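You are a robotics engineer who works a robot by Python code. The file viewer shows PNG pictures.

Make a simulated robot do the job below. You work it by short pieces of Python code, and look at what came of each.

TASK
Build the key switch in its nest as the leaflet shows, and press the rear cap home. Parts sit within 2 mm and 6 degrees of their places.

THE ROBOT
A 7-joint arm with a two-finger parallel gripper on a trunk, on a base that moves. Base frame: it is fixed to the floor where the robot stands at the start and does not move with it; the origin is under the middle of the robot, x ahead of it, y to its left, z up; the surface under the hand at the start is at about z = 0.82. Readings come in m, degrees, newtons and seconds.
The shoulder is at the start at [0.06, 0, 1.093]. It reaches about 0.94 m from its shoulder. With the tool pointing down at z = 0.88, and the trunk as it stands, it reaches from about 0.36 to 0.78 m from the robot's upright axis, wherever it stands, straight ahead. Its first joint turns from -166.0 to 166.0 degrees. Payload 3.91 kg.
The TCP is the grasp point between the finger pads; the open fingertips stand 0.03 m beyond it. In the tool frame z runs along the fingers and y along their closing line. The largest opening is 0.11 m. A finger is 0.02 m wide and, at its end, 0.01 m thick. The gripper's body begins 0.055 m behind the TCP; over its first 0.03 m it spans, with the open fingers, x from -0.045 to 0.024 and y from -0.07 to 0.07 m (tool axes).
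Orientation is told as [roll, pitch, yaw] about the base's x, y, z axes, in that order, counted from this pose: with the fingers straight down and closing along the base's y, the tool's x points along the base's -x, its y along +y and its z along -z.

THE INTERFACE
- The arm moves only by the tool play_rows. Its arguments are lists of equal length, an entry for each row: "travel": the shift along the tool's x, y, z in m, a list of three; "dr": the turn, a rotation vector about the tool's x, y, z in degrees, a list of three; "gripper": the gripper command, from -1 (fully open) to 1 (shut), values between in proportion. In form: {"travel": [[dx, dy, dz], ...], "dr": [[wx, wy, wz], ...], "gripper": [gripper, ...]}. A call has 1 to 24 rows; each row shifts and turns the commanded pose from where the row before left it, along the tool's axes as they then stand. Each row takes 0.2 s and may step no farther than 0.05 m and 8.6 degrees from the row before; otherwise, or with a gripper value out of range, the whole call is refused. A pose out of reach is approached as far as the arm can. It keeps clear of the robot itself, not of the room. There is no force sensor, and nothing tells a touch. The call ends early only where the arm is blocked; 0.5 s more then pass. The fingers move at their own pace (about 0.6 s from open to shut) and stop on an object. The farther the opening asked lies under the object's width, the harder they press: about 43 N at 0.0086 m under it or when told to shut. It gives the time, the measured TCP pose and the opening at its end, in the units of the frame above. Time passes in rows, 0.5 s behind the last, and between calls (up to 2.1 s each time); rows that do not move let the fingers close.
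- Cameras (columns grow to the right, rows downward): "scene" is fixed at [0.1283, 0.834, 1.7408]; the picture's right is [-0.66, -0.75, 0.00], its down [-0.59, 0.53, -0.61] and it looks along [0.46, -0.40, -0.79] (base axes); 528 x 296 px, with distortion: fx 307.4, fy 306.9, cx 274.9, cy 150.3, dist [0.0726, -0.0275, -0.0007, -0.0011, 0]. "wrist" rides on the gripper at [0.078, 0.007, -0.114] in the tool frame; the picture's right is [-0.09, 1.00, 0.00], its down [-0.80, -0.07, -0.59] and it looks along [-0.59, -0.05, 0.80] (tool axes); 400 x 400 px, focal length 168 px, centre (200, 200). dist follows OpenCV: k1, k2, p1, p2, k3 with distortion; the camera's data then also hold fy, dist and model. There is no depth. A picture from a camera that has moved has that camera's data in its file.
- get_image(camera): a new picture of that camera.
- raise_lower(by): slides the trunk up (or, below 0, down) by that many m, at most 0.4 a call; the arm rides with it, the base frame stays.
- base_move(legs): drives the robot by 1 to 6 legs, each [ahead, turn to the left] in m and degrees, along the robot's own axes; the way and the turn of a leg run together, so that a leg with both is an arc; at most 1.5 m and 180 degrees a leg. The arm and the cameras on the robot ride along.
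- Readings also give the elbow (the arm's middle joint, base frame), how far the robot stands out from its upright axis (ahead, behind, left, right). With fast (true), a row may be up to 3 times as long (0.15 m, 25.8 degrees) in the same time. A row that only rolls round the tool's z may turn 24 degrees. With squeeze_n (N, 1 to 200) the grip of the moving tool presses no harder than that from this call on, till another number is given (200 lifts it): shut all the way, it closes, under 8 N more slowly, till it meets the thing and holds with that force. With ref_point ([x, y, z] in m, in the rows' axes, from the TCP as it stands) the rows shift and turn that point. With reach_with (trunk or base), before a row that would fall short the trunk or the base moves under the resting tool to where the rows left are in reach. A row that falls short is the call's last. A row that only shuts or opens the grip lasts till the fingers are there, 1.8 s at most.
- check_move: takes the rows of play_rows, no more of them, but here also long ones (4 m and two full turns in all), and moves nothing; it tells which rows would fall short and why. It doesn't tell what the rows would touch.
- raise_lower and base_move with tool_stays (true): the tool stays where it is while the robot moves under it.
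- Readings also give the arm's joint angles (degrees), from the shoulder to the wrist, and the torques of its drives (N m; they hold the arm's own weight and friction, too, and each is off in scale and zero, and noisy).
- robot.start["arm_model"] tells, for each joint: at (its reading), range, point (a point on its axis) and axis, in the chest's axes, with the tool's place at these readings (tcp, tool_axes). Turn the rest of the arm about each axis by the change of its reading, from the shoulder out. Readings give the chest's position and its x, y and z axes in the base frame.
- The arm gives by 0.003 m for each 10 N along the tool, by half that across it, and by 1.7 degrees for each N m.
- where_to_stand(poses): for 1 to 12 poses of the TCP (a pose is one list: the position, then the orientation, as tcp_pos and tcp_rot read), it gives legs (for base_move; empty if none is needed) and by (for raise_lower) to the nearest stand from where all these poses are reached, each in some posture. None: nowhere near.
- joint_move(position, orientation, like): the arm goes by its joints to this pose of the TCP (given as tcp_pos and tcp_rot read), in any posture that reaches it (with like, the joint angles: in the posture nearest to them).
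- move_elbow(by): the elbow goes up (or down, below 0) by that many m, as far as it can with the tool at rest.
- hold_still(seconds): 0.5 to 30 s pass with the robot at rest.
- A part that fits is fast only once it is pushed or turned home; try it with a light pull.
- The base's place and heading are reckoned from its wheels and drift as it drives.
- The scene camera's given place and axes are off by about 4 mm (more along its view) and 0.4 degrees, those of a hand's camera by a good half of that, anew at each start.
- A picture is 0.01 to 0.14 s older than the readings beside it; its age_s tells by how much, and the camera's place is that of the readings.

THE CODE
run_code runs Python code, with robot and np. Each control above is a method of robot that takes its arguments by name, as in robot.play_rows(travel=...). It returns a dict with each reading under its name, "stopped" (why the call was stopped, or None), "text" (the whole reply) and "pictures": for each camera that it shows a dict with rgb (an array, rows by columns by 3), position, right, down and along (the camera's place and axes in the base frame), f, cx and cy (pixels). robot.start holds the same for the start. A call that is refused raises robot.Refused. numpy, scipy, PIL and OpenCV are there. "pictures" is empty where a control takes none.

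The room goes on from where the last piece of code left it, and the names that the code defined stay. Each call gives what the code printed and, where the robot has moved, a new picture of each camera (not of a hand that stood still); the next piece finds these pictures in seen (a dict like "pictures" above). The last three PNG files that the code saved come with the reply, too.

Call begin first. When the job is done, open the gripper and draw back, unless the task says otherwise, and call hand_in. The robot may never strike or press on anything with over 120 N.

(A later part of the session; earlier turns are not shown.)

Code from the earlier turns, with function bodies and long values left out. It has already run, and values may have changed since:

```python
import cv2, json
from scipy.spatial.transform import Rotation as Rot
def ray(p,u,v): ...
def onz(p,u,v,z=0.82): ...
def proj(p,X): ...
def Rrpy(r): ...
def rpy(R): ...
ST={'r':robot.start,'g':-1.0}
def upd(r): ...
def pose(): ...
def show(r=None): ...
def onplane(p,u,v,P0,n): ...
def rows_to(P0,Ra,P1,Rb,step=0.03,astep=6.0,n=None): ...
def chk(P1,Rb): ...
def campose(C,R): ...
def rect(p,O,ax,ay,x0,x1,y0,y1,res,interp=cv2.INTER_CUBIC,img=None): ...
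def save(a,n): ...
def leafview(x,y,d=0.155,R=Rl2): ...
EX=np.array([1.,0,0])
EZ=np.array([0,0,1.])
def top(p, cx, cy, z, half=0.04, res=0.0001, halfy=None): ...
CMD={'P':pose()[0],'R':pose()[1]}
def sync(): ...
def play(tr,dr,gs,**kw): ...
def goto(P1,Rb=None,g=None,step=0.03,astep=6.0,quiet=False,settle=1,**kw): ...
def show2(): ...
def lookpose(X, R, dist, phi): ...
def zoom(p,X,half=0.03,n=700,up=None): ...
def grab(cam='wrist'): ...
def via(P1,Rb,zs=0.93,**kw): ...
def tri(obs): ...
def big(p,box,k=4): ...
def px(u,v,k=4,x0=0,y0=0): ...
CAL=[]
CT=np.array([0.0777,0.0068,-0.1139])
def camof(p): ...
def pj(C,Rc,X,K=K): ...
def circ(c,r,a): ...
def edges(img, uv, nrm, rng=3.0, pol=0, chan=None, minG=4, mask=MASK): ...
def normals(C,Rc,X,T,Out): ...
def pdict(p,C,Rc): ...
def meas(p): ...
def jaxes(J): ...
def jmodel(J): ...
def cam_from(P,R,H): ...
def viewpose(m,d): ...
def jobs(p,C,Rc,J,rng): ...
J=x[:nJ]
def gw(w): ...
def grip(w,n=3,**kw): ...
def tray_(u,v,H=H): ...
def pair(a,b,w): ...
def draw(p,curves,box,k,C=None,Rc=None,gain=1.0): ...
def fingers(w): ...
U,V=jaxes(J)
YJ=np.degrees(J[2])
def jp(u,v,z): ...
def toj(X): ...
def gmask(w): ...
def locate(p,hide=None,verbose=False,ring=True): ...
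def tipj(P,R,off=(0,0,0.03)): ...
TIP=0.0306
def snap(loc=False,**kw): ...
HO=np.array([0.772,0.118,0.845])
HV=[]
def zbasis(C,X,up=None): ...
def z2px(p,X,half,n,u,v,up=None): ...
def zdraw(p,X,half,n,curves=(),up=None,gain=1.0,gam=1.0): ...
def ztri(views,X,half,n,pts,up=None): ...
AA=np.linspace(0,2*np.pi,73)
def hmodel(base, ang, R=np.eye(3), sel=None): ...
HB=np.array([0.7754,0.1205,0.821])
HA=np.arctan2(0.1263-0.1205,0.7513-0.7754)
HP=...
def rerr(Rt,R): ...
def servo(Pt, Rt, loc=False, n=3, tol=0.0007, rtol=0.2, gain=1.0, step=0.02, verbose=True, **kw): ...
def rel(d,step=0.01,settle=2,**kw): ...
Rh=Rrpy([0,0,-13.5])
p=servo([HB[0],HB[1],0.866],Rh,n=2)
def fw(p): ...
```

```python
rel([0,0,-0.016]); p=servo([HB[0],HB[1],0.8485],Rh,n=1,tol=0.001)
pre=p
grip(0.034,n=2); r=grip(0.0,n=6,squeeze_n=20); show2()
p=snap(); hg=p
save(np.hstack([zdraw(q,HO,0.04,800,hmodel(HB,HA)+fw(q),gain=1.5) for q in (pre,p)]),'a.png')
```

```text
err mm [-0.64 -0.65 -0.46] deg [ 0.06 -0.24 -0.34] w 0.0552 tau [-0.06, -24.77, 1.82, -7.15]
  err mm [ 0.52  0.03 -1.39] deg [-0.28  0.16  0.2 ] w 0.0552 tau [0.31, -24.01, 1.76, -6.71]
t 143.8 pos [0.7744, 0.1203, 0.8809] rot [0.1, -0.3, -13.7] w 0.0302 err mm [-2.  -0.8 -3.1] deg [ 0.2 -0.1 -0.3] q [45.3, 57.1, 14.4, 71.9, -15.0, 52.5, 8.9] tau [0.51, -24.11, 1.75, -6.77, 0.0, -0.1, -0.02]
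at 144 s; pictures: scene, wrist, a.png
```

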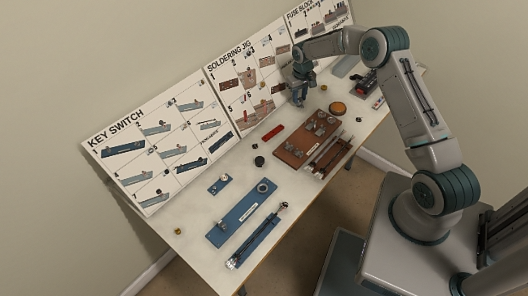

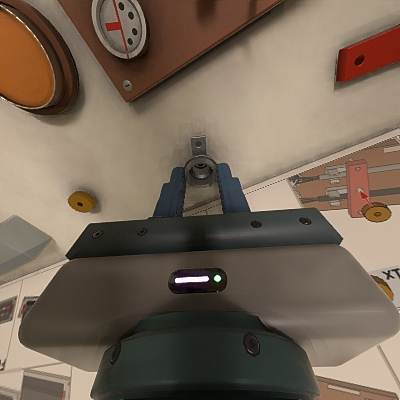

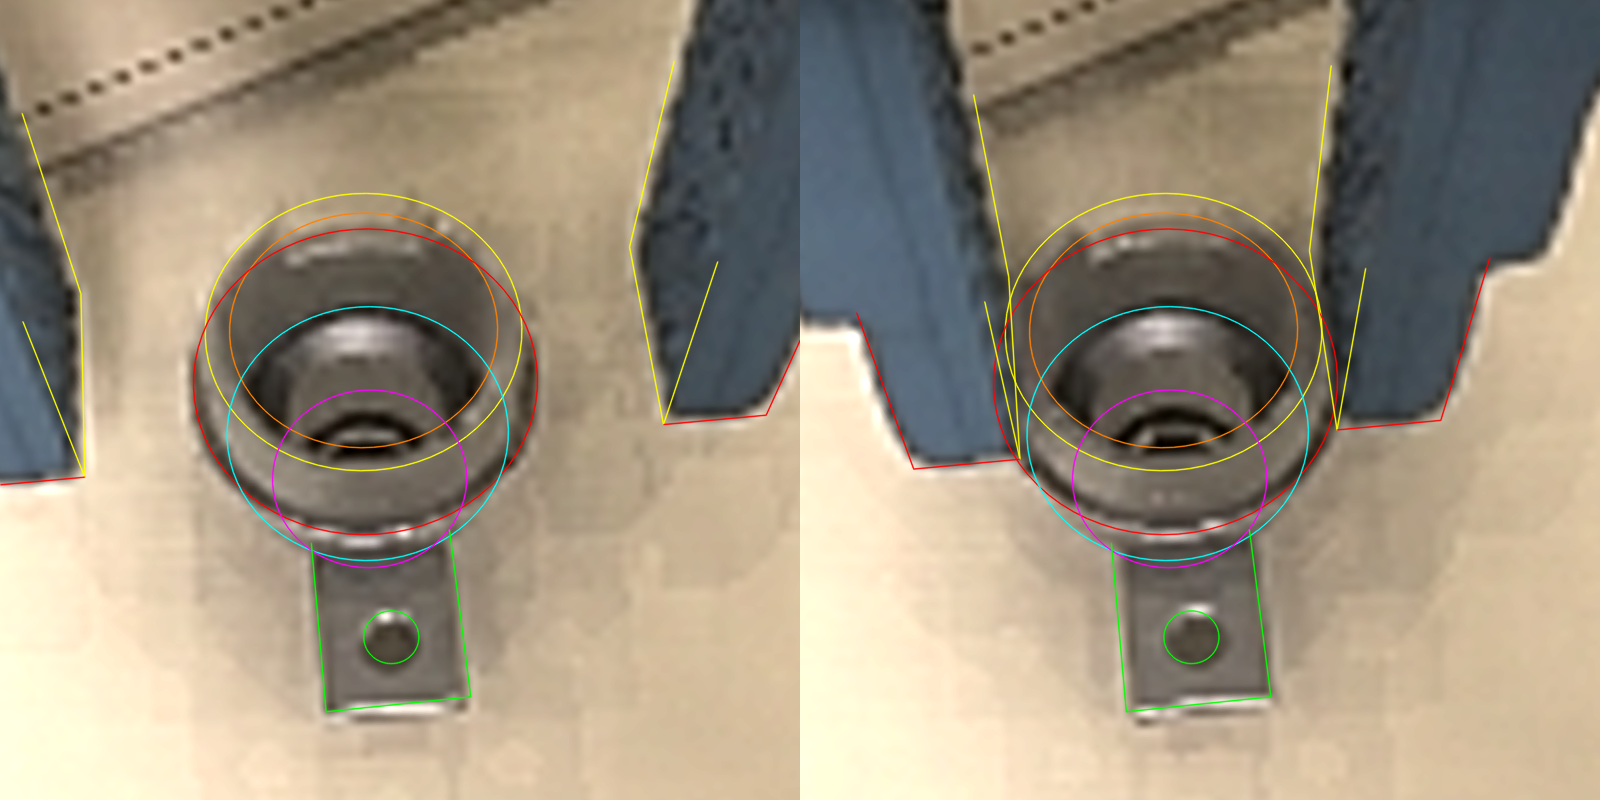

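```python
P,R=hg['vis']; HBt=R.T@(HB-P); HRt=R.T.copy(); print('foot in tool',HBt*1000)
rel([0,0,0.02]); rel([-0.02,0,0.05],step=0.02,settle=0)
Rn=Rrpy([0,0,YJ+90])
goto(jp(0,0,0.95),Rn,step=0.03,astep=7)
goto(jp(0,0,0.915),Rn,step=0.015,settle=2)
p=snap(True,verbose=True); P,R=p['vis']; print(toj(P+R@HBt)*1000,rpy(R))
def nestw():
    return [(circ(jp(0,0,J[3]),J[4],AA),(0,255,255)),(circ(jp(0,0,J[3]),0.013,AA),(0,255,255)),(np.array([jp(-0.025,0,0.8295),jp(-0.025,0,0.851)]),(255,0,0))]
save(zdraw(p,jp(0,0,0.865),0.05,1100,hmodel(P+R@HBt,HA,R@HRt,sel=[0,2,4,5,6])+nestw(),gain=1.2,up=EZ),'a.png')
for c in CAL: c['vis']=None
outs=[]
for i in (0,1,3,4,8,10):
    c=CAL[i]; locate(c); c['c']=pdict(c,*c['cam']); outs.append(zdraw(c,jp(-0.012,0,0.84),0.028,520,nestw(),gain=1.2))
save(np.vstack([np.hstack(outs[:3]),np.hstack(outs[3:])]),'b.png')
```

```text
foot in tool [-1.61799942e-03  3.49530542e-01  6.00777485e+01]
t 150.0 pos [0.5645, 0.5056, 0.9495] rot [-0.2, -0.3, 97.4] w 0.0302 err mm [ 0.1  0.9 -0.5] deg [ 0.3 -0.2 -0.2] q [27.3, 37.3, 43.6, 111.7, -35.7, 45.1, -37.4] tau [1.04, -16.48, 4.35, -5.38, 0.06, 0.04, -0.07]
t 151.0 pos [0.5651, 0.5047, 0.9148] rot [-0.1, -0.4, 97.3] w 0.0302 err mm [ 0.7  0.  -0.2] deg [ 0.4 -0.  -0.3] q [24.7, 40.6, 39.9, 112.5, -39.1, 40.9, -34.9] tau [0.89, -17.54, 4.13, -4.75, 0.02, -0.06, 0.0]
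n 77 med 0.2 d [-0.13 -0.2  -0.1 ] sd [0.1  0.15 0.42]
[4.83299632e-01 4.10382623e-01 8.53772975e+02] [-0.1433941  -0.3564295  97.32971406]
at 151 s; pictures: scene, wrist, a.png, b.png
```

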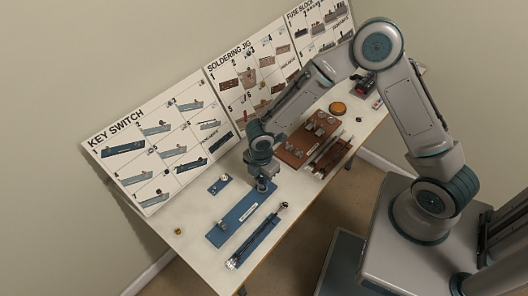

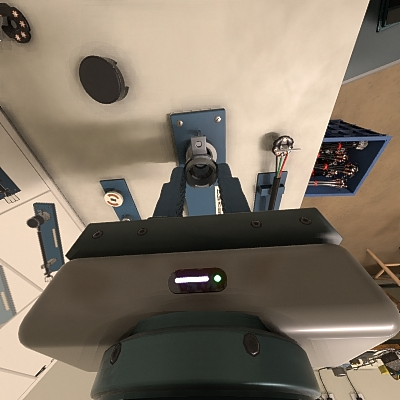

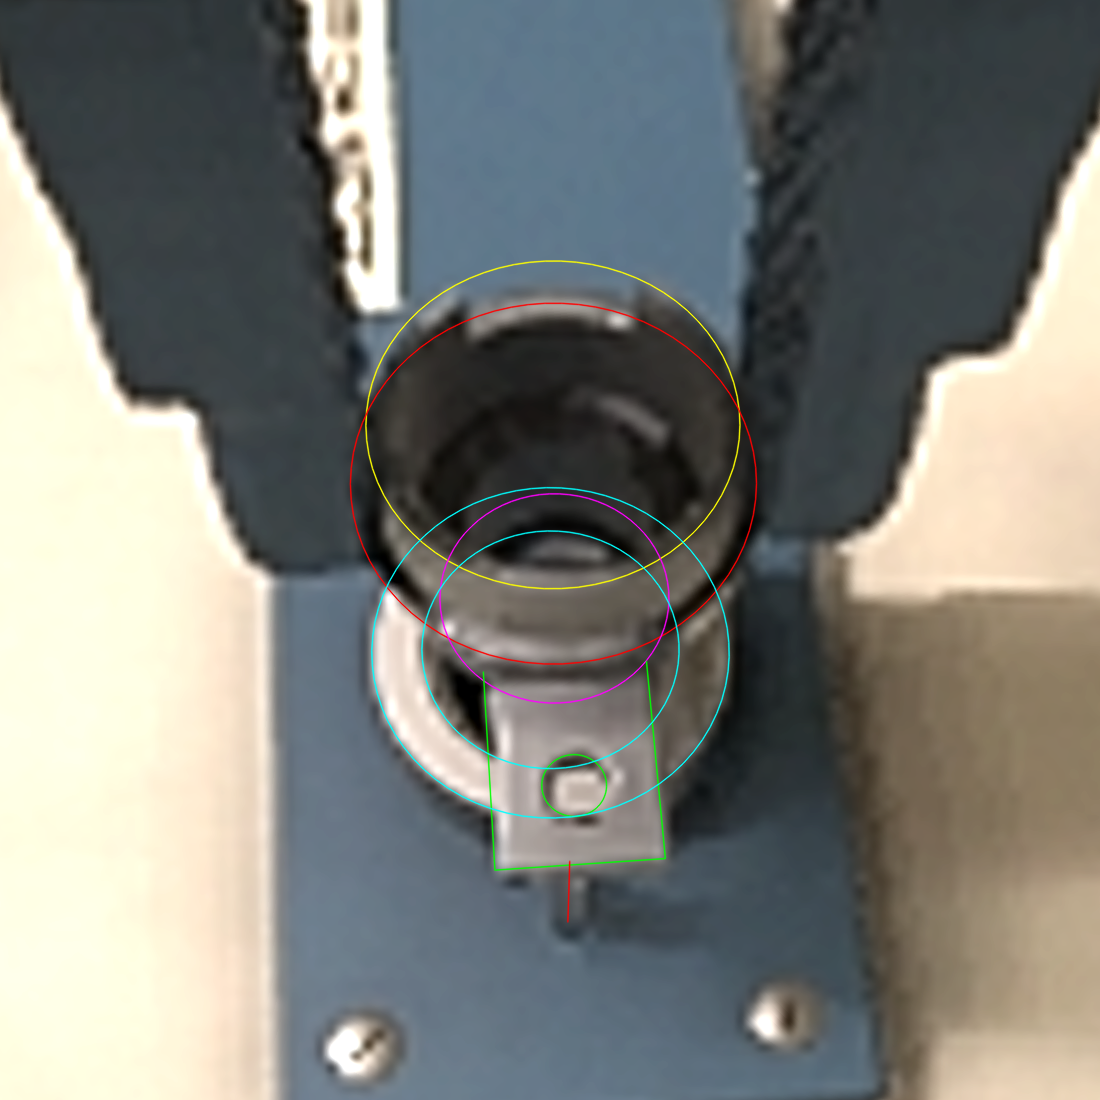

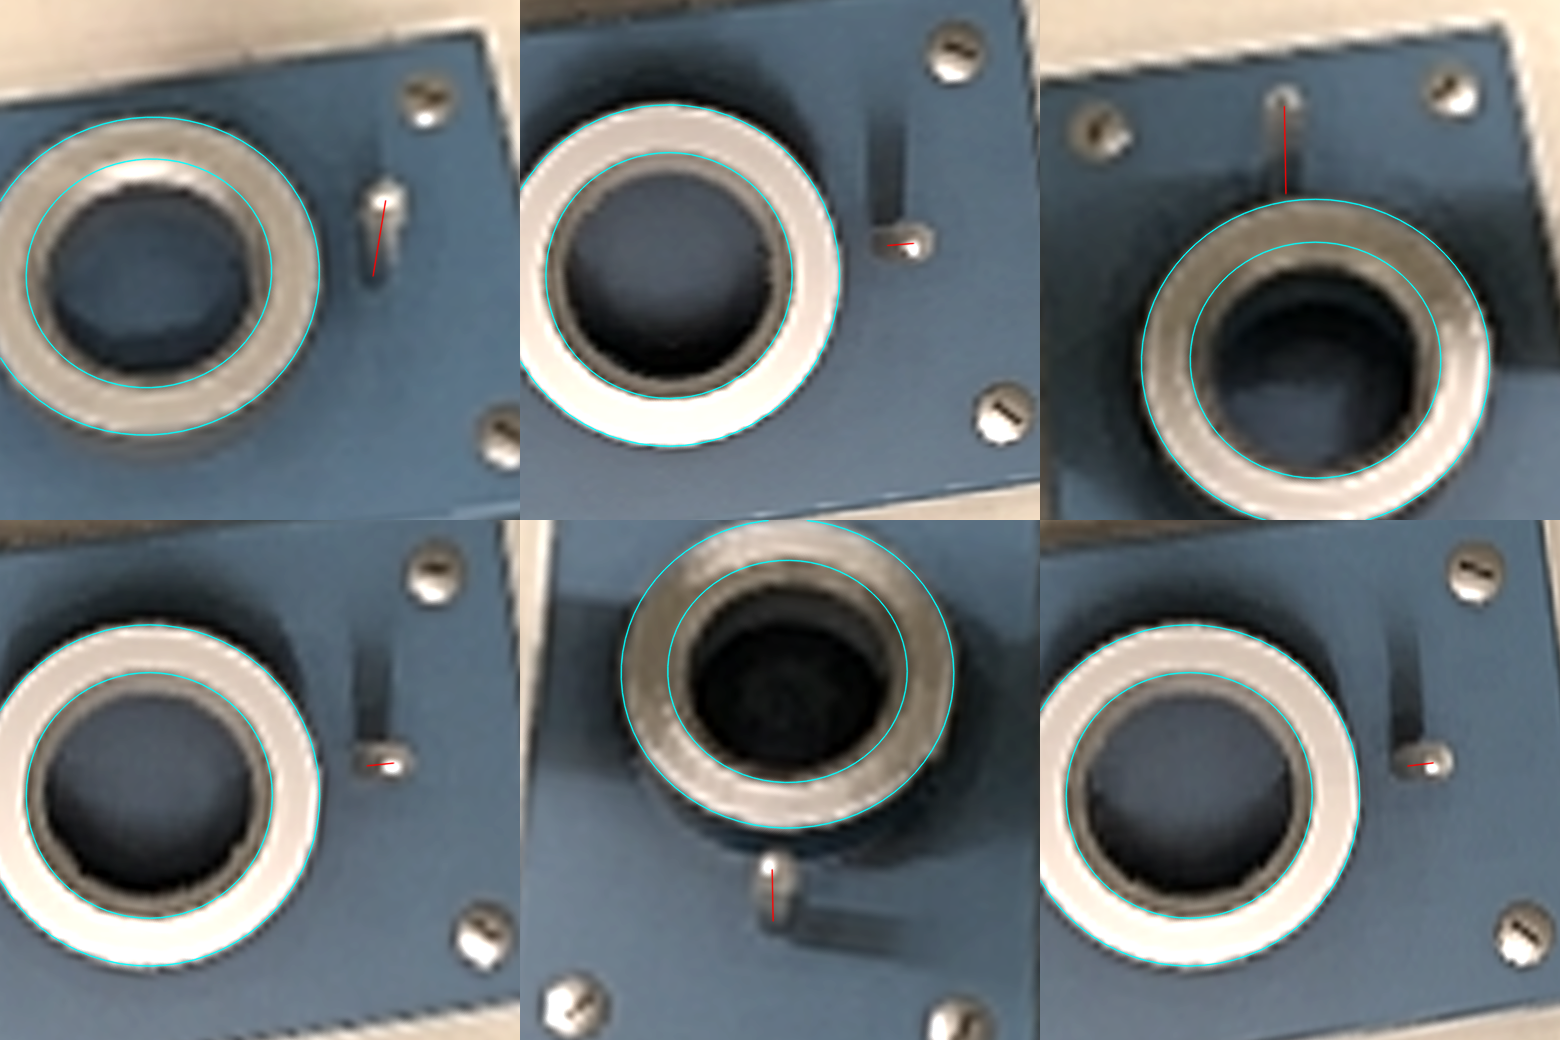

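```python
def st(p,off,tag=''):
    P,R=p['vis']; print(tag,'pt',(toj(P+R@off)*1000).round(2),'cmd',(toj(CMD['P']+CMD['R']@off)*1000).round(1),'rpy',rpy(R).round(2),'w',p['w'],'tau',ST['r']['joint torques'])
rel([0,0,-0.008]); p=snap(True); st(p,HBt)
e=toj(p['vis'][0]+p['vis'][1]@HBt); rel(-e[0]*U-e[1]*V+[0,0,-0.002]); p=snap(True); st(p,HBt)
tau0=ST['r']['joint torques'][1]
for i in range(5):
    rel([0,0,-0.002]); p=snap(True); st(p,HBt)
    if ST['r']['joint torques'][1]-tau0>2.5: break
P,R=p['vis']
save(zdraw(p,jp(0,0,0.855),0.05,1100,hmodel(P+R@HBt,HA,R@HRt,sel=[0,2,4,5,6])+nestw(),gain=1.2,up=EZ),'a.png')
```

```text
pt [ 1.2000e-01 -6.9000e-01  8.4582e+02] cmd [ 0.000e+00 -3.000e-01  8.469e+02] rpy [-0.14 -0.3  97.34] w 0.0302 tau [0.15, -17.57, 4.05, -4.42, -0.04, -0.15, -0.01]
 pt [-4.4000e-01  7.0000e-01  8.4382e+02] cmd [-1.000e-01  3.000e-01  8.449e+02] rpy [-0.11 -0.32 97.36] w 0.0302 tau [0.35, -17.65, 4.0, -4.56, -0.02, -0.1, -0.01]
 pt [3.5000e-01 1.5800e+00 8.4219e+02] cmd [-1.000e-01  3.000e-01  8.429e+02] rpy [-0.17 -0.32 97.39] w 0.0302 tau [0.43, -17.49, 4.15, -4.45, -0.04, -0.15, 0.01]
 pt [4.0000e-01 1.2800e+00 8.4083e+02] cmd [-1.000e-01  3.000e-01  8.409e+02] rpy [-0.11 -0.36 97.32] w 0.0302 tau [0.68, -17.18, 4.13, -4.4, -0.01, -0.12, -0.04]
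 pt [2.7000e-01 3.2000e-01 8.3696e+02] cmd [-1.000e-01  3.000e-01  8.389e+02] rpy [ 0.2  -0.27 97.34] w 0.0302 tau [1.35, -17.83, 4.12, -6.4, -0.3, -0.38, -0.01]
 pt [3.8000e-01 2.7000e-01 8.3458e+02] cmd [-1.000e-01  3.000e-01  8.369e+02] rpy [ 0.34 -0.32 97.37] w 0.0302 tau [0.83, -17.92, 3.85, -5.99, -0.43, -0.59, -0.02]
 pt [5.6000e-01 1.3000e-01 8.3319e+02] cmd [-1.000e-01  3.000e-01  8.349e+02] rpy [ 0.12 -0.29 97.31] w 0.0302 tau [0.53, -17.72, 4.1, -5.87, -0.35, -0.6, -0.01]
at 156 s; pictures: scene, wrist, a.png
```

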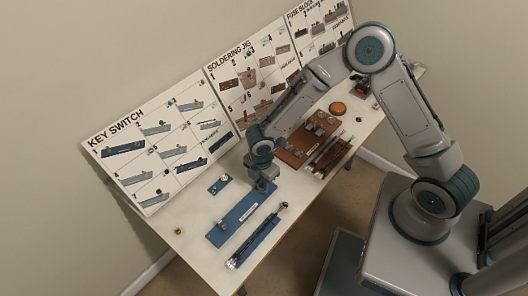

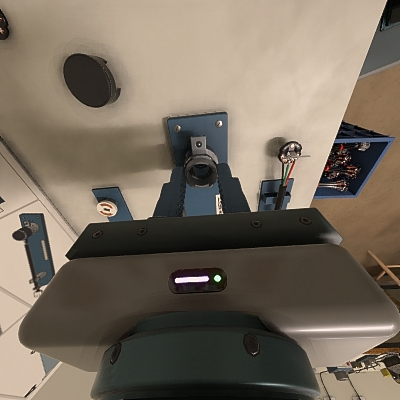

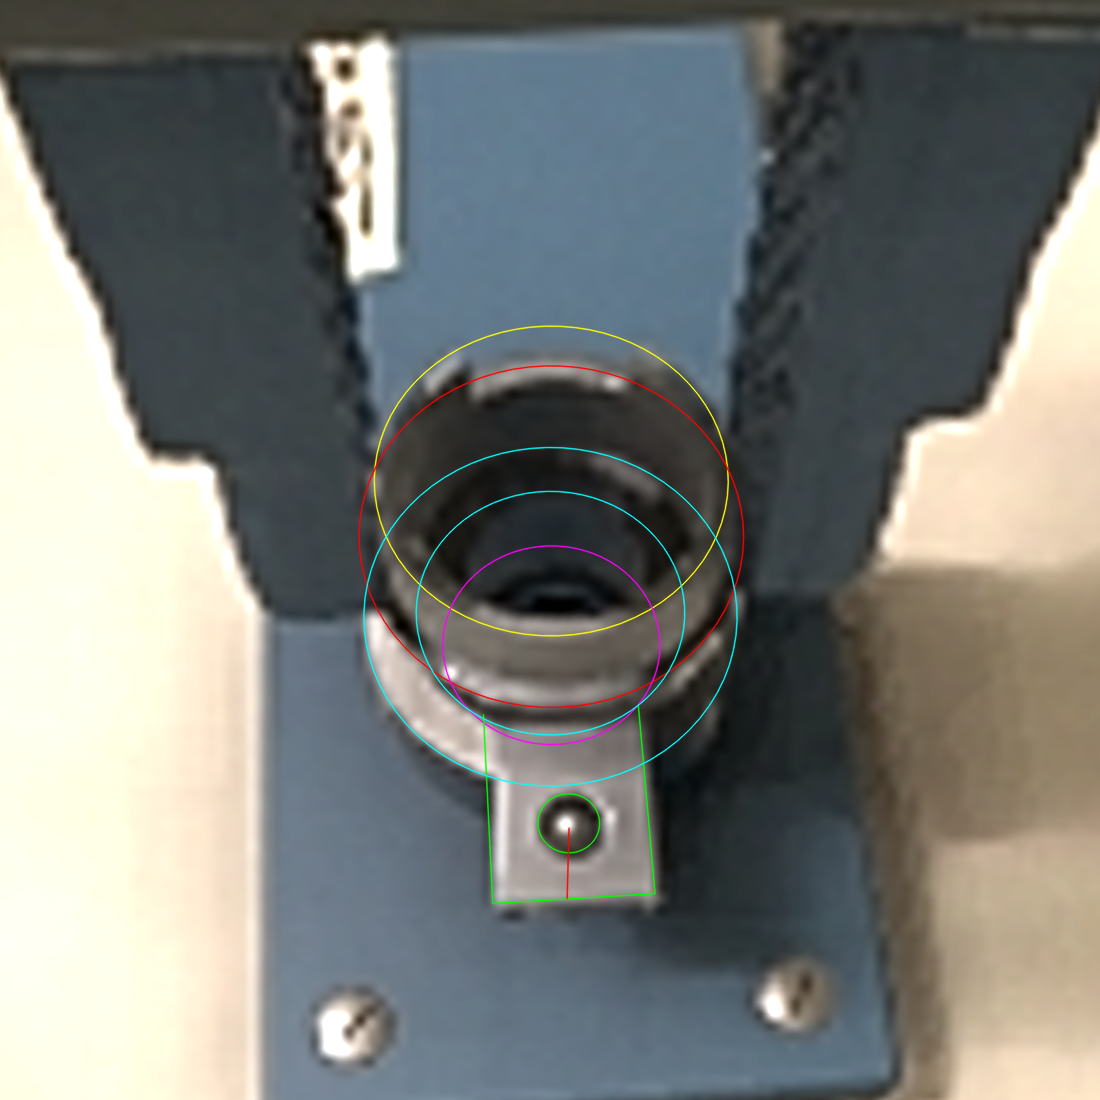

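```python
rel(-0.0006*V+[0,0,-0.0015]); p=snap(True); st(p,HBt)
for i in range(5):
    rel([0,0,-0.0015]); p=snap(True); st(p,HBt)
    if ST['r']['joint torques'][1]-tau0>2.5: break
P,R=p['vis']
save(zdraw(p,jp(0,0,0.855),0.05,1100,hmodel(P+R@HBt,HA,R@HRt,sel=[0,2,4,5,6])+nestw(),gain=1.2,up=EZ),'a.png')
```

```text
pt [3.0000e-01 1.8000e-01 8.3258e+02] cmd [-1.000e-01 -3.000e-01  8.334e+02] rpy [-6.000e-02 -3.500e-01  9.729e+01] w 0.0302 tau [0.2, -17.55, 4.38, -5.24, -0.05, -0.08, -0.03]
 pt [2.9000e-01 2.9000e-01 8.3188e+02] cmd [-1.000e-01 -3.000e-01  8.319e+02] rpy [ 0.17 -0.31 97.42] w 0.0302 tau [0.56, -18.08, 3.8, -5.79, -0.41, -0.65, 0.03]
 pt [-1.0000e-02  3.5000e-01  8.3157e+02] cmd [-1.000e-01 -3.000e-01  8.304e+02] rpy [ 6.000e-02 -4.400e-01  9.741e+01] w 0.0302 tau [1.14, -17.4, 3.34, -5.05, -0.37, -0.2, 0.0]
 pt [4.0000e-02 4.2000e-01 8.3067e+02] cmd [-1.000e-01 -3.000e-01  8.289e+02] rpy [-4.00e-02 -3.90e-01  9.73e+01] w 0.0302 tau [0.77, -15.95, 3.05, -3.71, -0.19, -0.16, -0.01]
 pt [1.0000e-02 8.7000e-01 8.3052e+02] cmd [-1.000e-01 -3.000e-01  8.274e+02] rpy [-0.15 -0.46 97.29] w 0.0302 tau [1.08, -14.19, 1.9, -3.11, -0.36, -0.13, 0.04]
at 159 s; pictures: scene, wrist, a.png
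```

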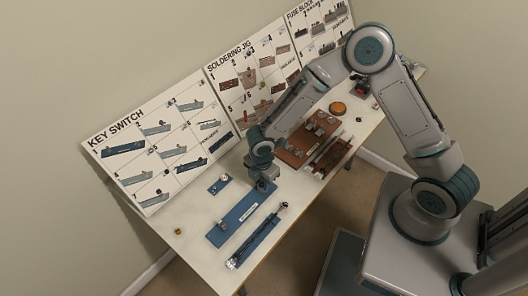

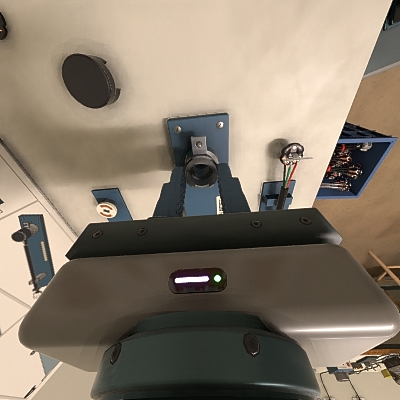

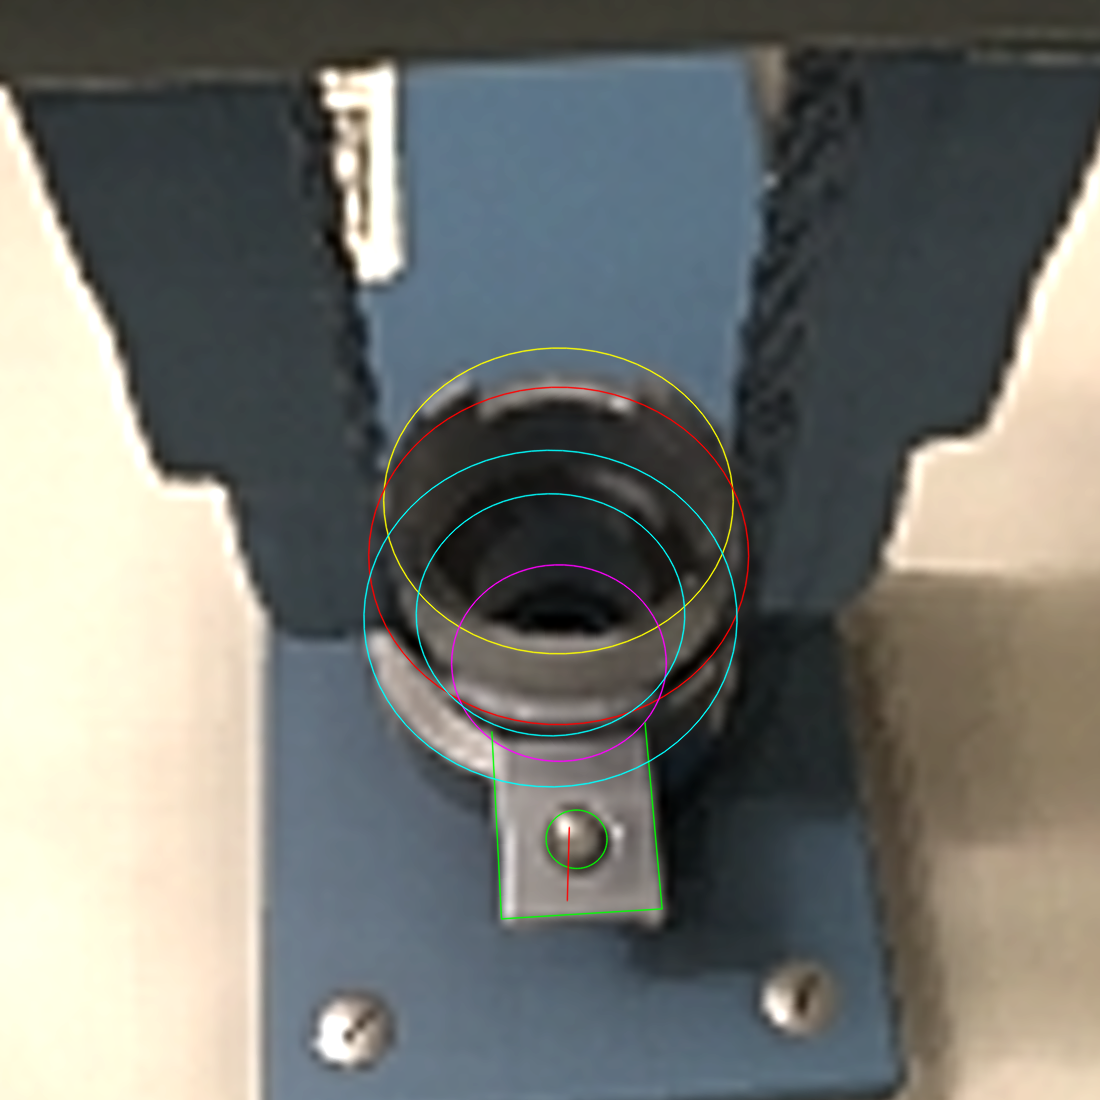

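```python
rel([0,0,0.002]); grip(0.05,n=4); rel([0,0,0.03]); 
NV=[]
def view(X,yaw,z,phi,pit=0,loc=True,w=None):
    R=Rrpy([0,pit,yaw])
    dz=(R@np.array([-np.sin(np.radians(phi)),0,np.cos(np.radians(phi))]))[2]
    dist=(z+(R@CT)[2]-X[2])/-dz
    P=lookpose(X,R,dist,phi)
    goto(P,R,settle=3,astep=8,quiet=True,g=None if w is None else gw(w)); return snap(loc)
X=jp(0,0,0.86)
for yaw,z,phi in [(YJ+90,0.91,0),(YJ+45,0.91,12),(YJ,0.91,0),(YJ,0.91,25),(YJ-60,0.91,18)]:
    NV.append(view(X,yaw,z,phi,w=0.11))
HN=jp(0,0,0.8304); HAN=np.arctan2(-U[1],-U[0])
save(np.vstack([np.hstack([zdraw(p,X,0.03,530,hmodel(HN,HAN,sel=[0,1,6]),gain=1.5) for p in (NV+NV)[i:i+3]]) for i in (0,3)]),'a.png')
```

```text
at 171 s; pictures: scene, wrist, a.png
```

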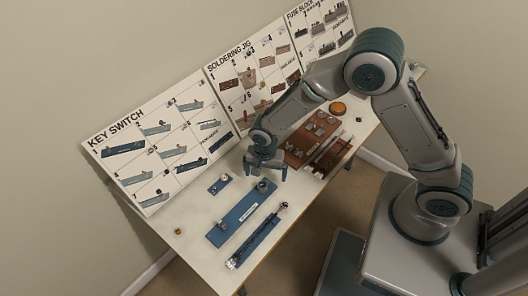

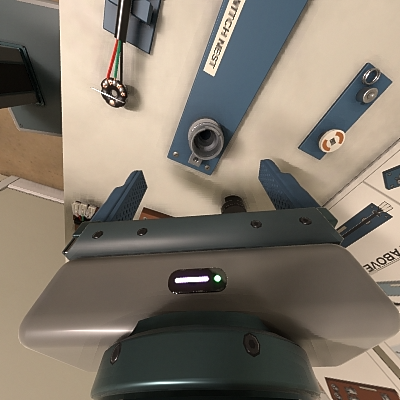

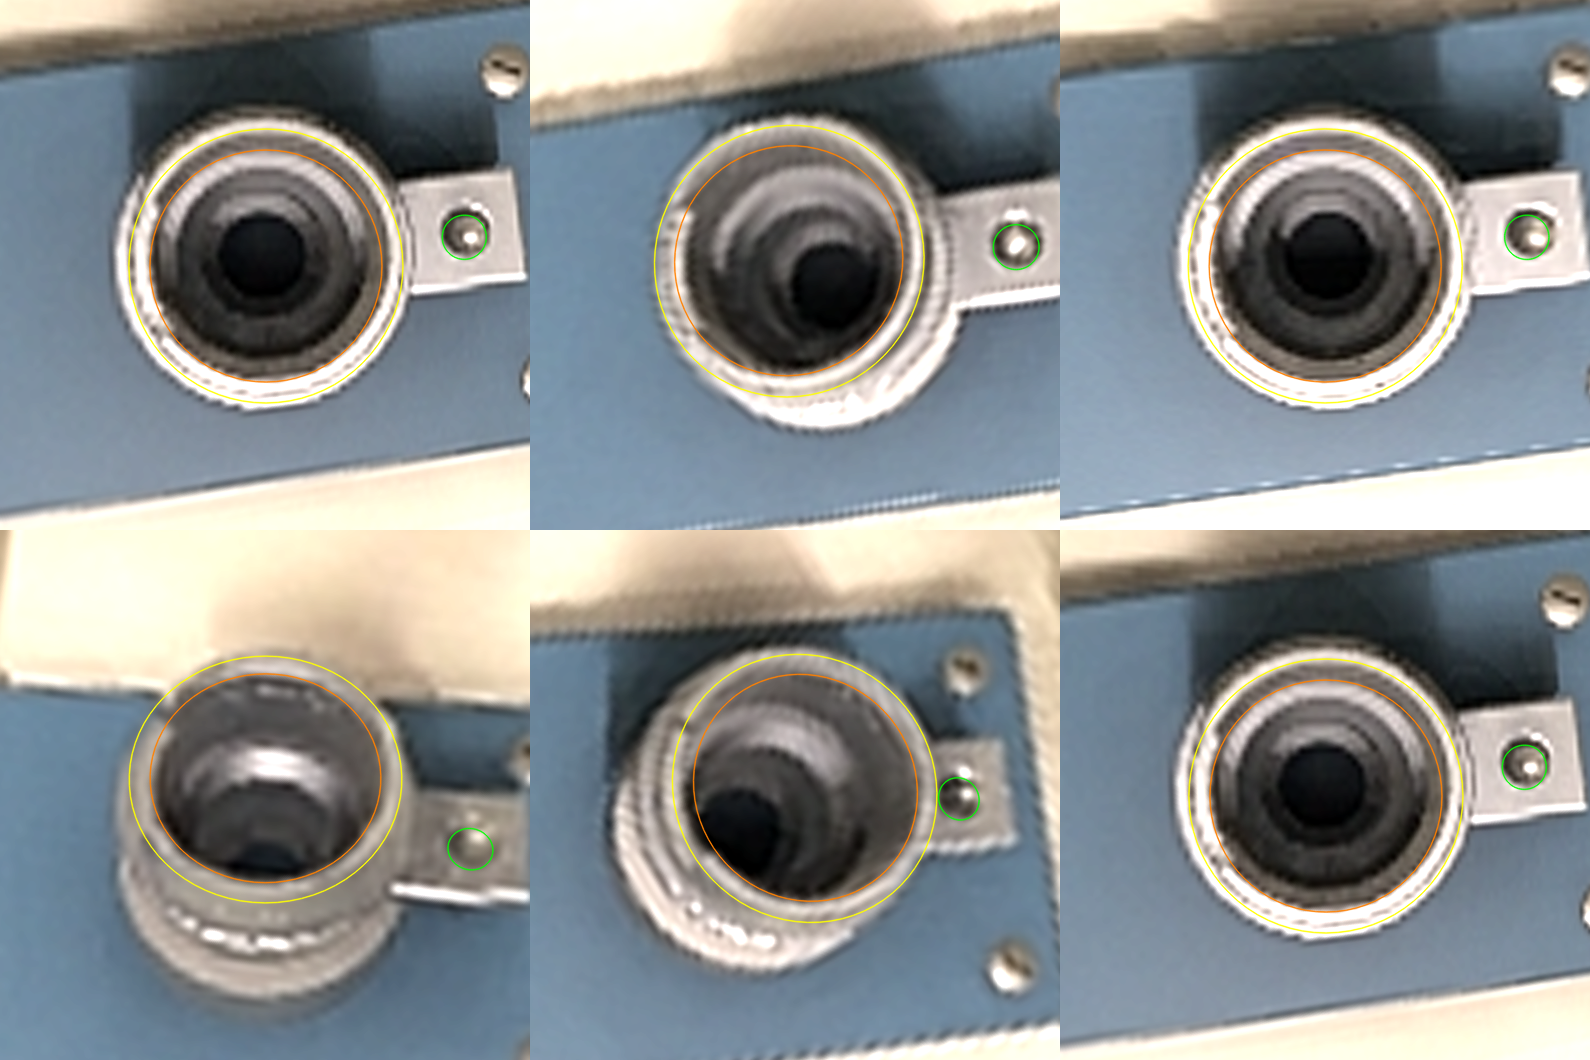

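```python
HC=jp(0.0001,0.00035,0)
inner=[(0.0127,0.8654,(255,128,0)),(0.0105,0.8485,(255,0,0)),(0.0085,0.8465,(0,255,0)),(0.0085,0.8325,(0,255,255)),(0.006,0.8315,(255,0,255))]
cur=[(circ(HC+EZ*z,r_,AA),c) for r_,z,c in inner]
save(np.vstack([np.hstack([zdraw(p,jp(0,0,0.855),0.02,530,cur*k,gain=1.6) for p in (NV[2],NV[3],NV[4])]) for k in (0,1)]),'a.png')
```

```text
at 171 s; pictures: a.png
```

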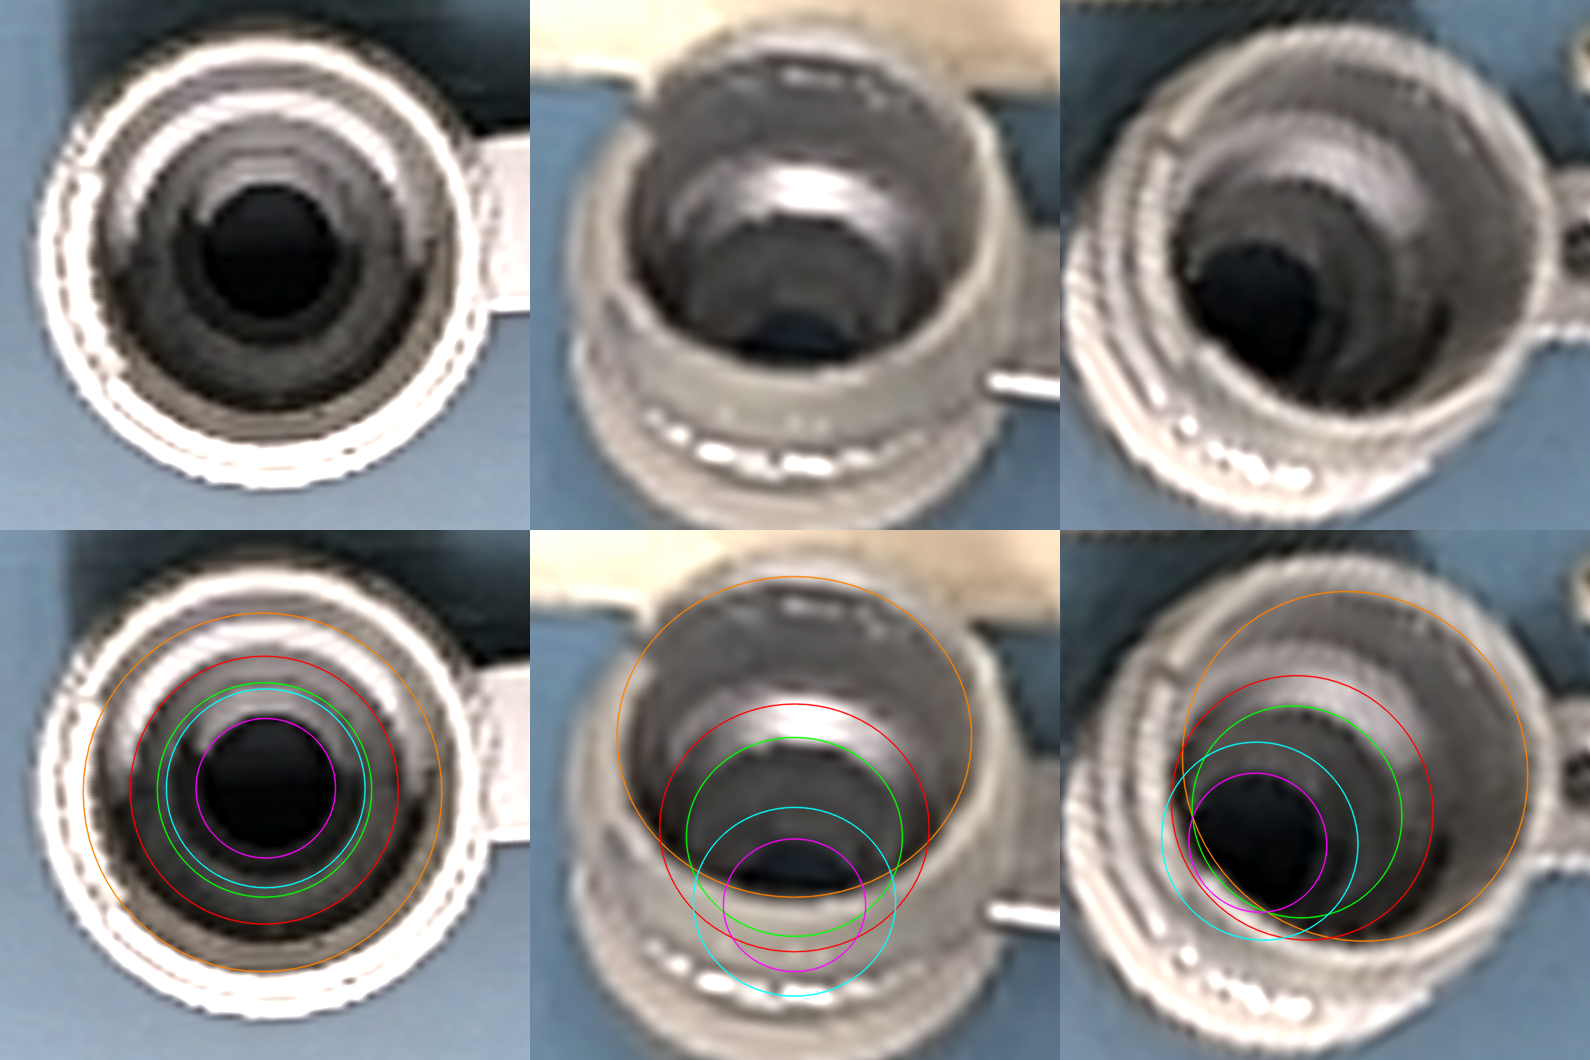

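```python
PX=np.array([0.628,0.790,0.835]); PV=[]
goto([0.60,0.62,0.95],Rrpy([0,0,0]),quiet=True)
goto([0.62,0.78,0.94],Rrpy([0,0,10]),quiet=True)
for yaw,z,phi,pit in [(10,0.90,0,0),(10,0.895,20,-20),(70,0.895,22,-25),(100,0.90,18,0),(-30,0.90,18,0),(-70,0.90,22,0)]:
    PV.append(view(PX,yaw,z,phi,pit,loc=False)); show2()
save(np.vstack([np.hstack([zdraw(p,PX,0.022,530,gain=1.3) for p in PV[i:i+3]]) for i in (0,3)]),'a.png')
```

```text
t 176.6 pos [0.6762, 0.7926, 0.9138] rot [0.2, -0.4, 9.9] w 0.1101 err mm [-29.5  -4.2  13.8] deg [ 0.3 -0.4 -0.1] q [-19.5, 81.9, 19.5, 13.4, -19.4, 85.2, 37.4] tau [-0.03, -28.35, 0.46, -7.39, -0.03, -0.15, 0.04]
t 178.4 pos [0.5973, 0.7777, 0.9046] rot [0.2, -20.2, 9.8] w 0.1101 err mm [-26.1  -4.6   9.6] deg [ 0.2 -0.2 -0.1] q [-25.8, 52.3, 6.3, 77.7, -30.2, 38.6, 64.4] tau [0.82, -23.04, 0.74, -7.26, -0.17, -0.18, -0.06]
t 180.7 pos [0.6006, 0.7598, 0.9036] rot [0.0, -25.6, 69.9] w 0.1101 err mm [-26.5  -7.9   8.6] deg [ 0.6 -0.2 -0.1] q [2.4, 54.5, 36.7, 88.1, -40.5, 25.2, 3.0] tau [0.34, -22.3, 5.0, -5.73, 0.05, -0.53, 0.02]
t 182.4 pos [0.6026, 0.8041, 0.9117] rot [-0.4, -0.1, 100.0] w 0.1101 err mm [-28.7  -6.4  11.7] deg [ 0.2 -0.4 -0. ] q [-10.9, 69.5, 41.7, 50.2, -41.2, 71.5, -33.0] tau [0.52, -26.26, 4.34, -5.67, -0.05, -0.13, 0.03]
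t 186.5 pos [0.6135, 0.7687, 0.9108] rot [0.5, -0.1, -30.2] w 0.1101 err mm [-28.   -5.6  10.8] deg [ 0.4 -0.3 -0.2] q [-14.1, 61.3, 21.2, 59.0, -21.0, 62.6, 88.1] tau [0.49, -25.46, 2.56, -7.27, -0.05, -0.04, -0.02]
t 188.2 pos [0.597, 0.7774, 0.9107] rot [0.2, 0.3, -70.3] w 0.1101 err mm [-26.5  -5.2  10.7] deg [ 0.4 -0.1 -0.3] q [-19.7, 59.4, 12.1, 60.7, -12.0, 60.6, 125.4] tau [0.6, -25.05, 1.58, -7.37, -0.08, -0.12, -0.06]
at 188 s; pictures: scene, wrist, a.png
```

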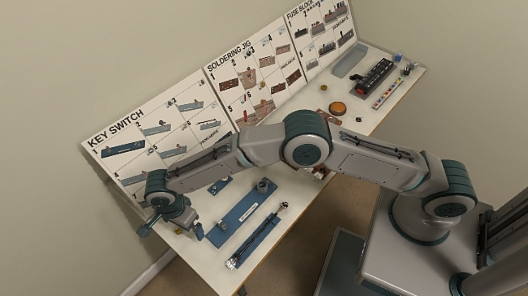

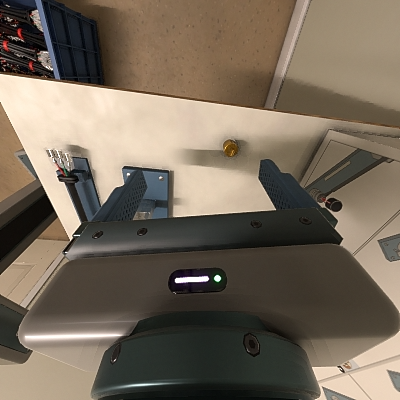

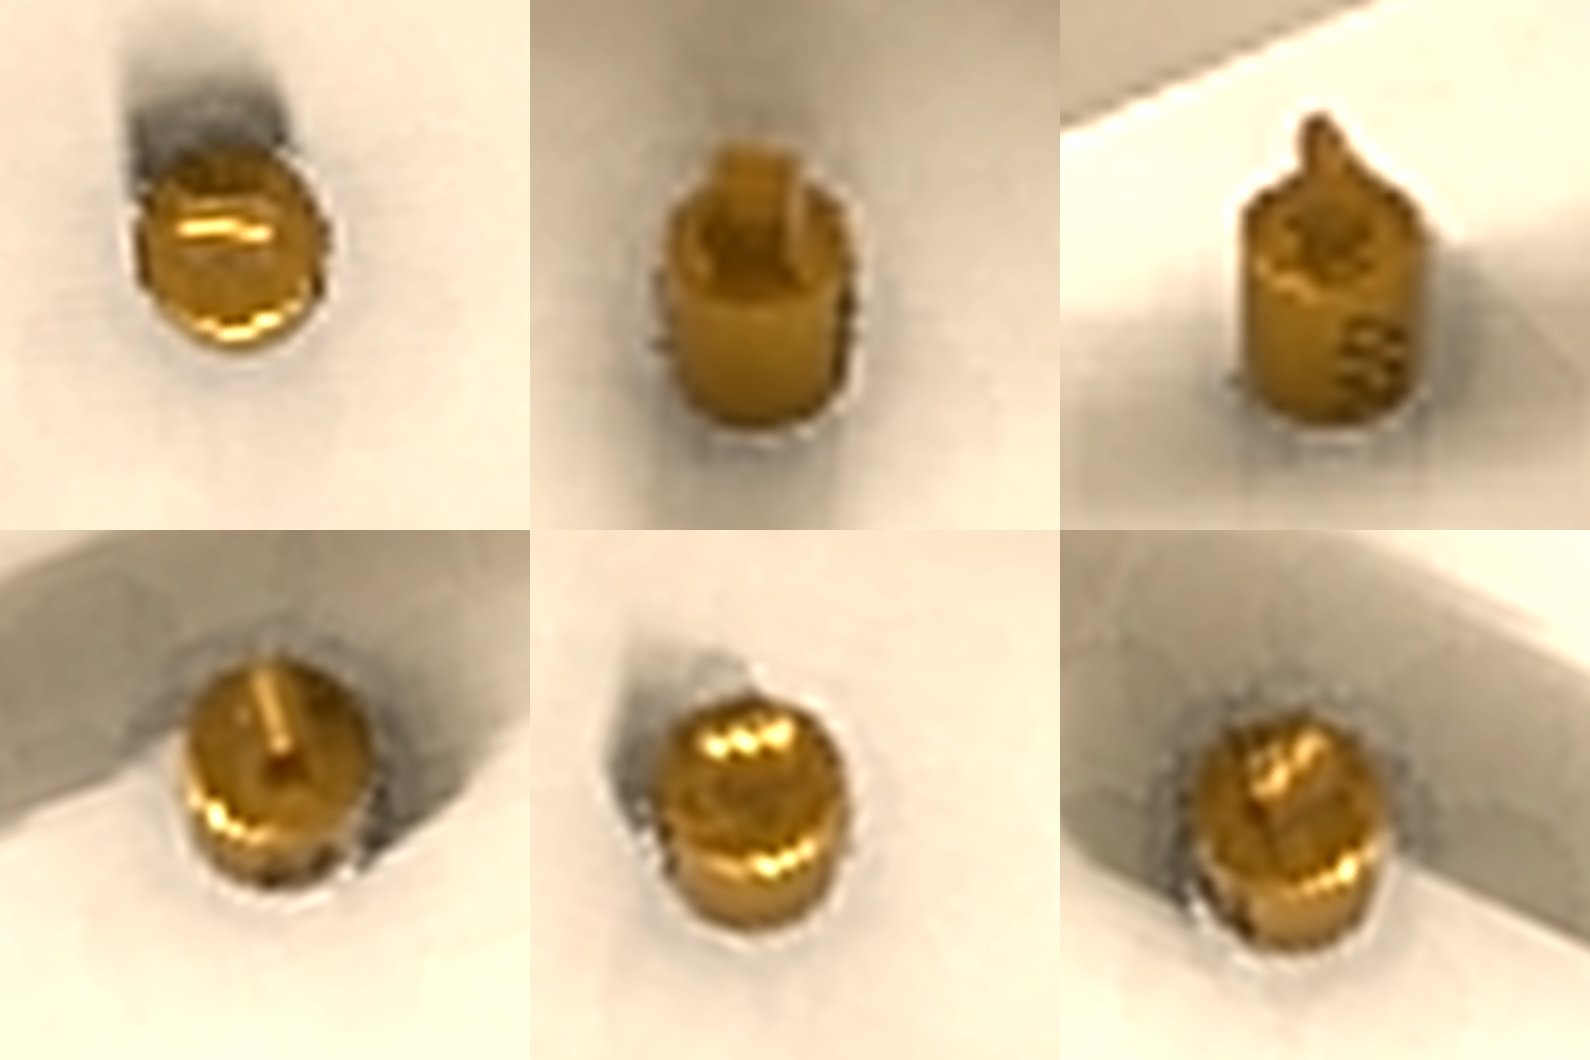

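```python
r=upd(robot.hold_still(seconds=0.5)); p=snap(); CMD['P'],CMD['R']=p['vis']
def play(tr,dr,gs,**kw):
    for i in range(0,len(tr),24):
        r=upd(robot.play_rows(travel=tr[i:i+24],dr=dr[i:i+24],gripper=gs[i:i+24],**kw))
        for t,d in zip(tr[i:i+24],dr[i:i+24]):
            CMD['P']=CMD['P']+CMD['R']@np.array(t); CMD['R']=CMD['R']@Rot.from_rotvec(np.radians(d)).as_matrix()
        if r['stopped'] or 'short' in r['text'] or 'blocked' in r['text']:
            print('STOP',r['text']); sync(); raise RuntimeError('move ended early')
    return r
PV.append(view(PX,-80,0.885,33,-10,loc=False)); show2()
PV.append(view(PX,-95,0.89,15,0,loc=False)); show2()
save(np.hstack([zdraw(p,PX,0.022,530,gain=1.3) for p in (PV[2],PV[6],PV[7])]),'a.png')
print('top',ztri(PV,PX,0.022,530,{0:(232,243),1:(759,237),2:(1333,238),3:(276,752),4:(753,785),5:(1291,800)}))
print('tang',ztri(PV,PX,0.022,530,{0:(224,222),1:(758,148),2:(1321,125),3:(272,706),4:(744,733),5:(1290,757)}))
print('foot',ztri(PV,PX,0.022,530,{1:(760,371),2:(1332,377),3:(276,805),4:(753,849),5:(1291,871)}))
```

```text
STOP time: 189.9
tcp_pos: [0.6106, 0.8238, 0.8888]
tcp_rot: [0.0, -8.7, -78.8]
width: 0.1101
joint angles: [-28.6, 84.8, 5.8, 9.3, -12.2, 91.8, 131.7]
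joint torques: [0.54, -27.24, 0.02, -7.41, -0.19, -0.07, -0.06]
elbow: [0.3885, 0.5779, 1.0789]
out of reach, approached as far as the arm can: row 3 (row 3: the arm is stretched; short by 0.008 m and 2.0 degrees)
joints allow a turn about the tool's z of: [40.0, -310.0]
trunk travel left (down, up): [-0.538, 0.072]
robot x, y, heading: [0.0969, 0.2472, 23.5]
stands out: [0.768, 0.252, 0.445, 0.258]
chest position: [0.1008, 0.2497, 1.0821]
chest axes: [[0.918, 0.3965, 0.0], [-0.3965, 0.918, -0.0001], [0.0, 0.0001, 1.0]]
Traceback (most recent call last):
  File "code40", line 11, in <module>
    PV.append(view(PX,-80,0.885,33,-10,loc=False)); show2()
              ~~~~^^^^^^^^^^^^^^^^^^^^^^^^^^^^^^^
  File "code37", line 9, in view
    goto(P,R,settle=3,astep=8,quiet=True,g=None if w is None else gw(w)); return snap(loc)
    ~~~~^^^^^^^^^^^^^^^^^^^^^^^^^^^^^^^^^^^^^^^^^^^^^^^^^^^^^^^^^^^^^^^^
  File "code13", line 20, in goto
    r=play(tr,dr,[ST['g']]*len(tr),**kw)
  File "code40", line 9, in play
    print('STOP',r['text']); sync(); raise RuntimeError('move ended early')
                                     ^^^^^^^^^^^^^^^^^^^^^^^^^^^^^^^^^^^^^^
RuntimeError: move ended early
at 190 s; pictures: scene, wrist
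```

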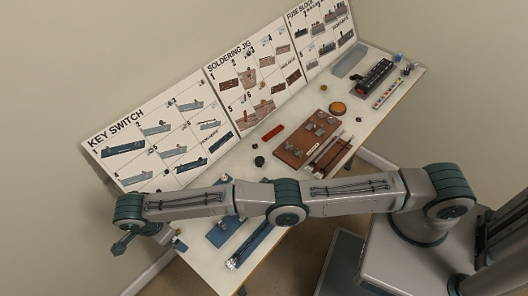

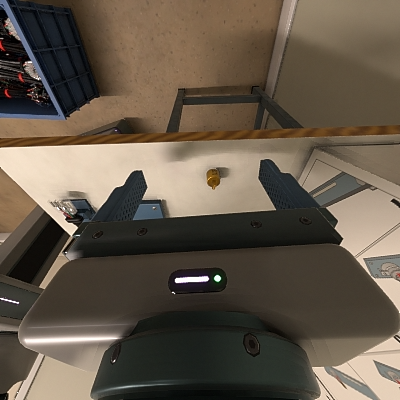

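```python
PV.append(snap())
goto([0.61,0.78,0.905],Rrpy([0,0,-90]),settle=2)
PV.append(view(PX,-95,0.89,18,0,loc=False)); show2(); print(ST['r']['chest position'])
save(np.hstack([zdraw(p,PX,0.022,530,gain=1.3) for p in (PV[2],PV[6],PV[7])]),'a.png')
print('top',ztri(PV,PX,0.022,530,{0:(232,243),1:(759,237),2:(1333,238),3:(276,752),4:(753,785),5:(1291,800)}))
print('tang',ztri(PV,PX,0.022,530,{0:(224,222),1:(758,148),2:(1321,125),3:(272,706),4:(744,733),5:(1290,757)}))
print('foot',ztri(PV,PX,0.022,530,{1:(760,371),2:(1332,377),3:(276,805),4:(753,849),5:(1291,871)}))
```

```text
t 191.2 pos [0.6079, 0.7798, 0.903] rot [0.2, -0.4, -90.3] w 0.1101 err mm [-2.1 -0.2 -2. ] deg [-0.4 -0.2 -0.3] q [-21.9, 61.2, 7.0, 56.0, -7.1, 63.3, 142.1] tau [0.31, -25.12, 0.53, -7.67, -0.03, -0.02, -0.04]
t 192.1 pos [0.6178, 0.7666, 0.8884] rot [0.2, -0.2, -95.0] w 0.1101 err mm [-1.4 -1.3 -1.6] deg [-0.2 -0.2  0. ] q [-21.0, 62.2, 5.9, 57.9, -6.4, 60.2, 145.2] tau [0.25, -25.7, 0.63, -7.59, -0.06, -0.02, -0.05]
[0.1011, 0.2489, 1.091]
top (array([0.62980196, 0.79289456, 0.83554417]), [[0.2, 0.0], [-0.4, -0.2], [0.3, 0.3], [0.0, -0.3], [-0.1, 0.3], [0.3, -0.4]])
tang (array([0.62935693, 0.79324048, 0.84675618]), [[0.4, -0.3], [-0.0, 0.1], [-0.0, -0.2], [0.1, 0.1], [-0.4, 0.3], [0.4, -0.1]])
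foot (array([0.63004816, 0.79320169, 0.81907082]), [[-0.2, 0.2], [0.2, 0.4], [0.1, -0.7], [-0.2, -0.2], [0.4, -0.5]])
at 192 s; pictures: scene, wrist, a.png
```

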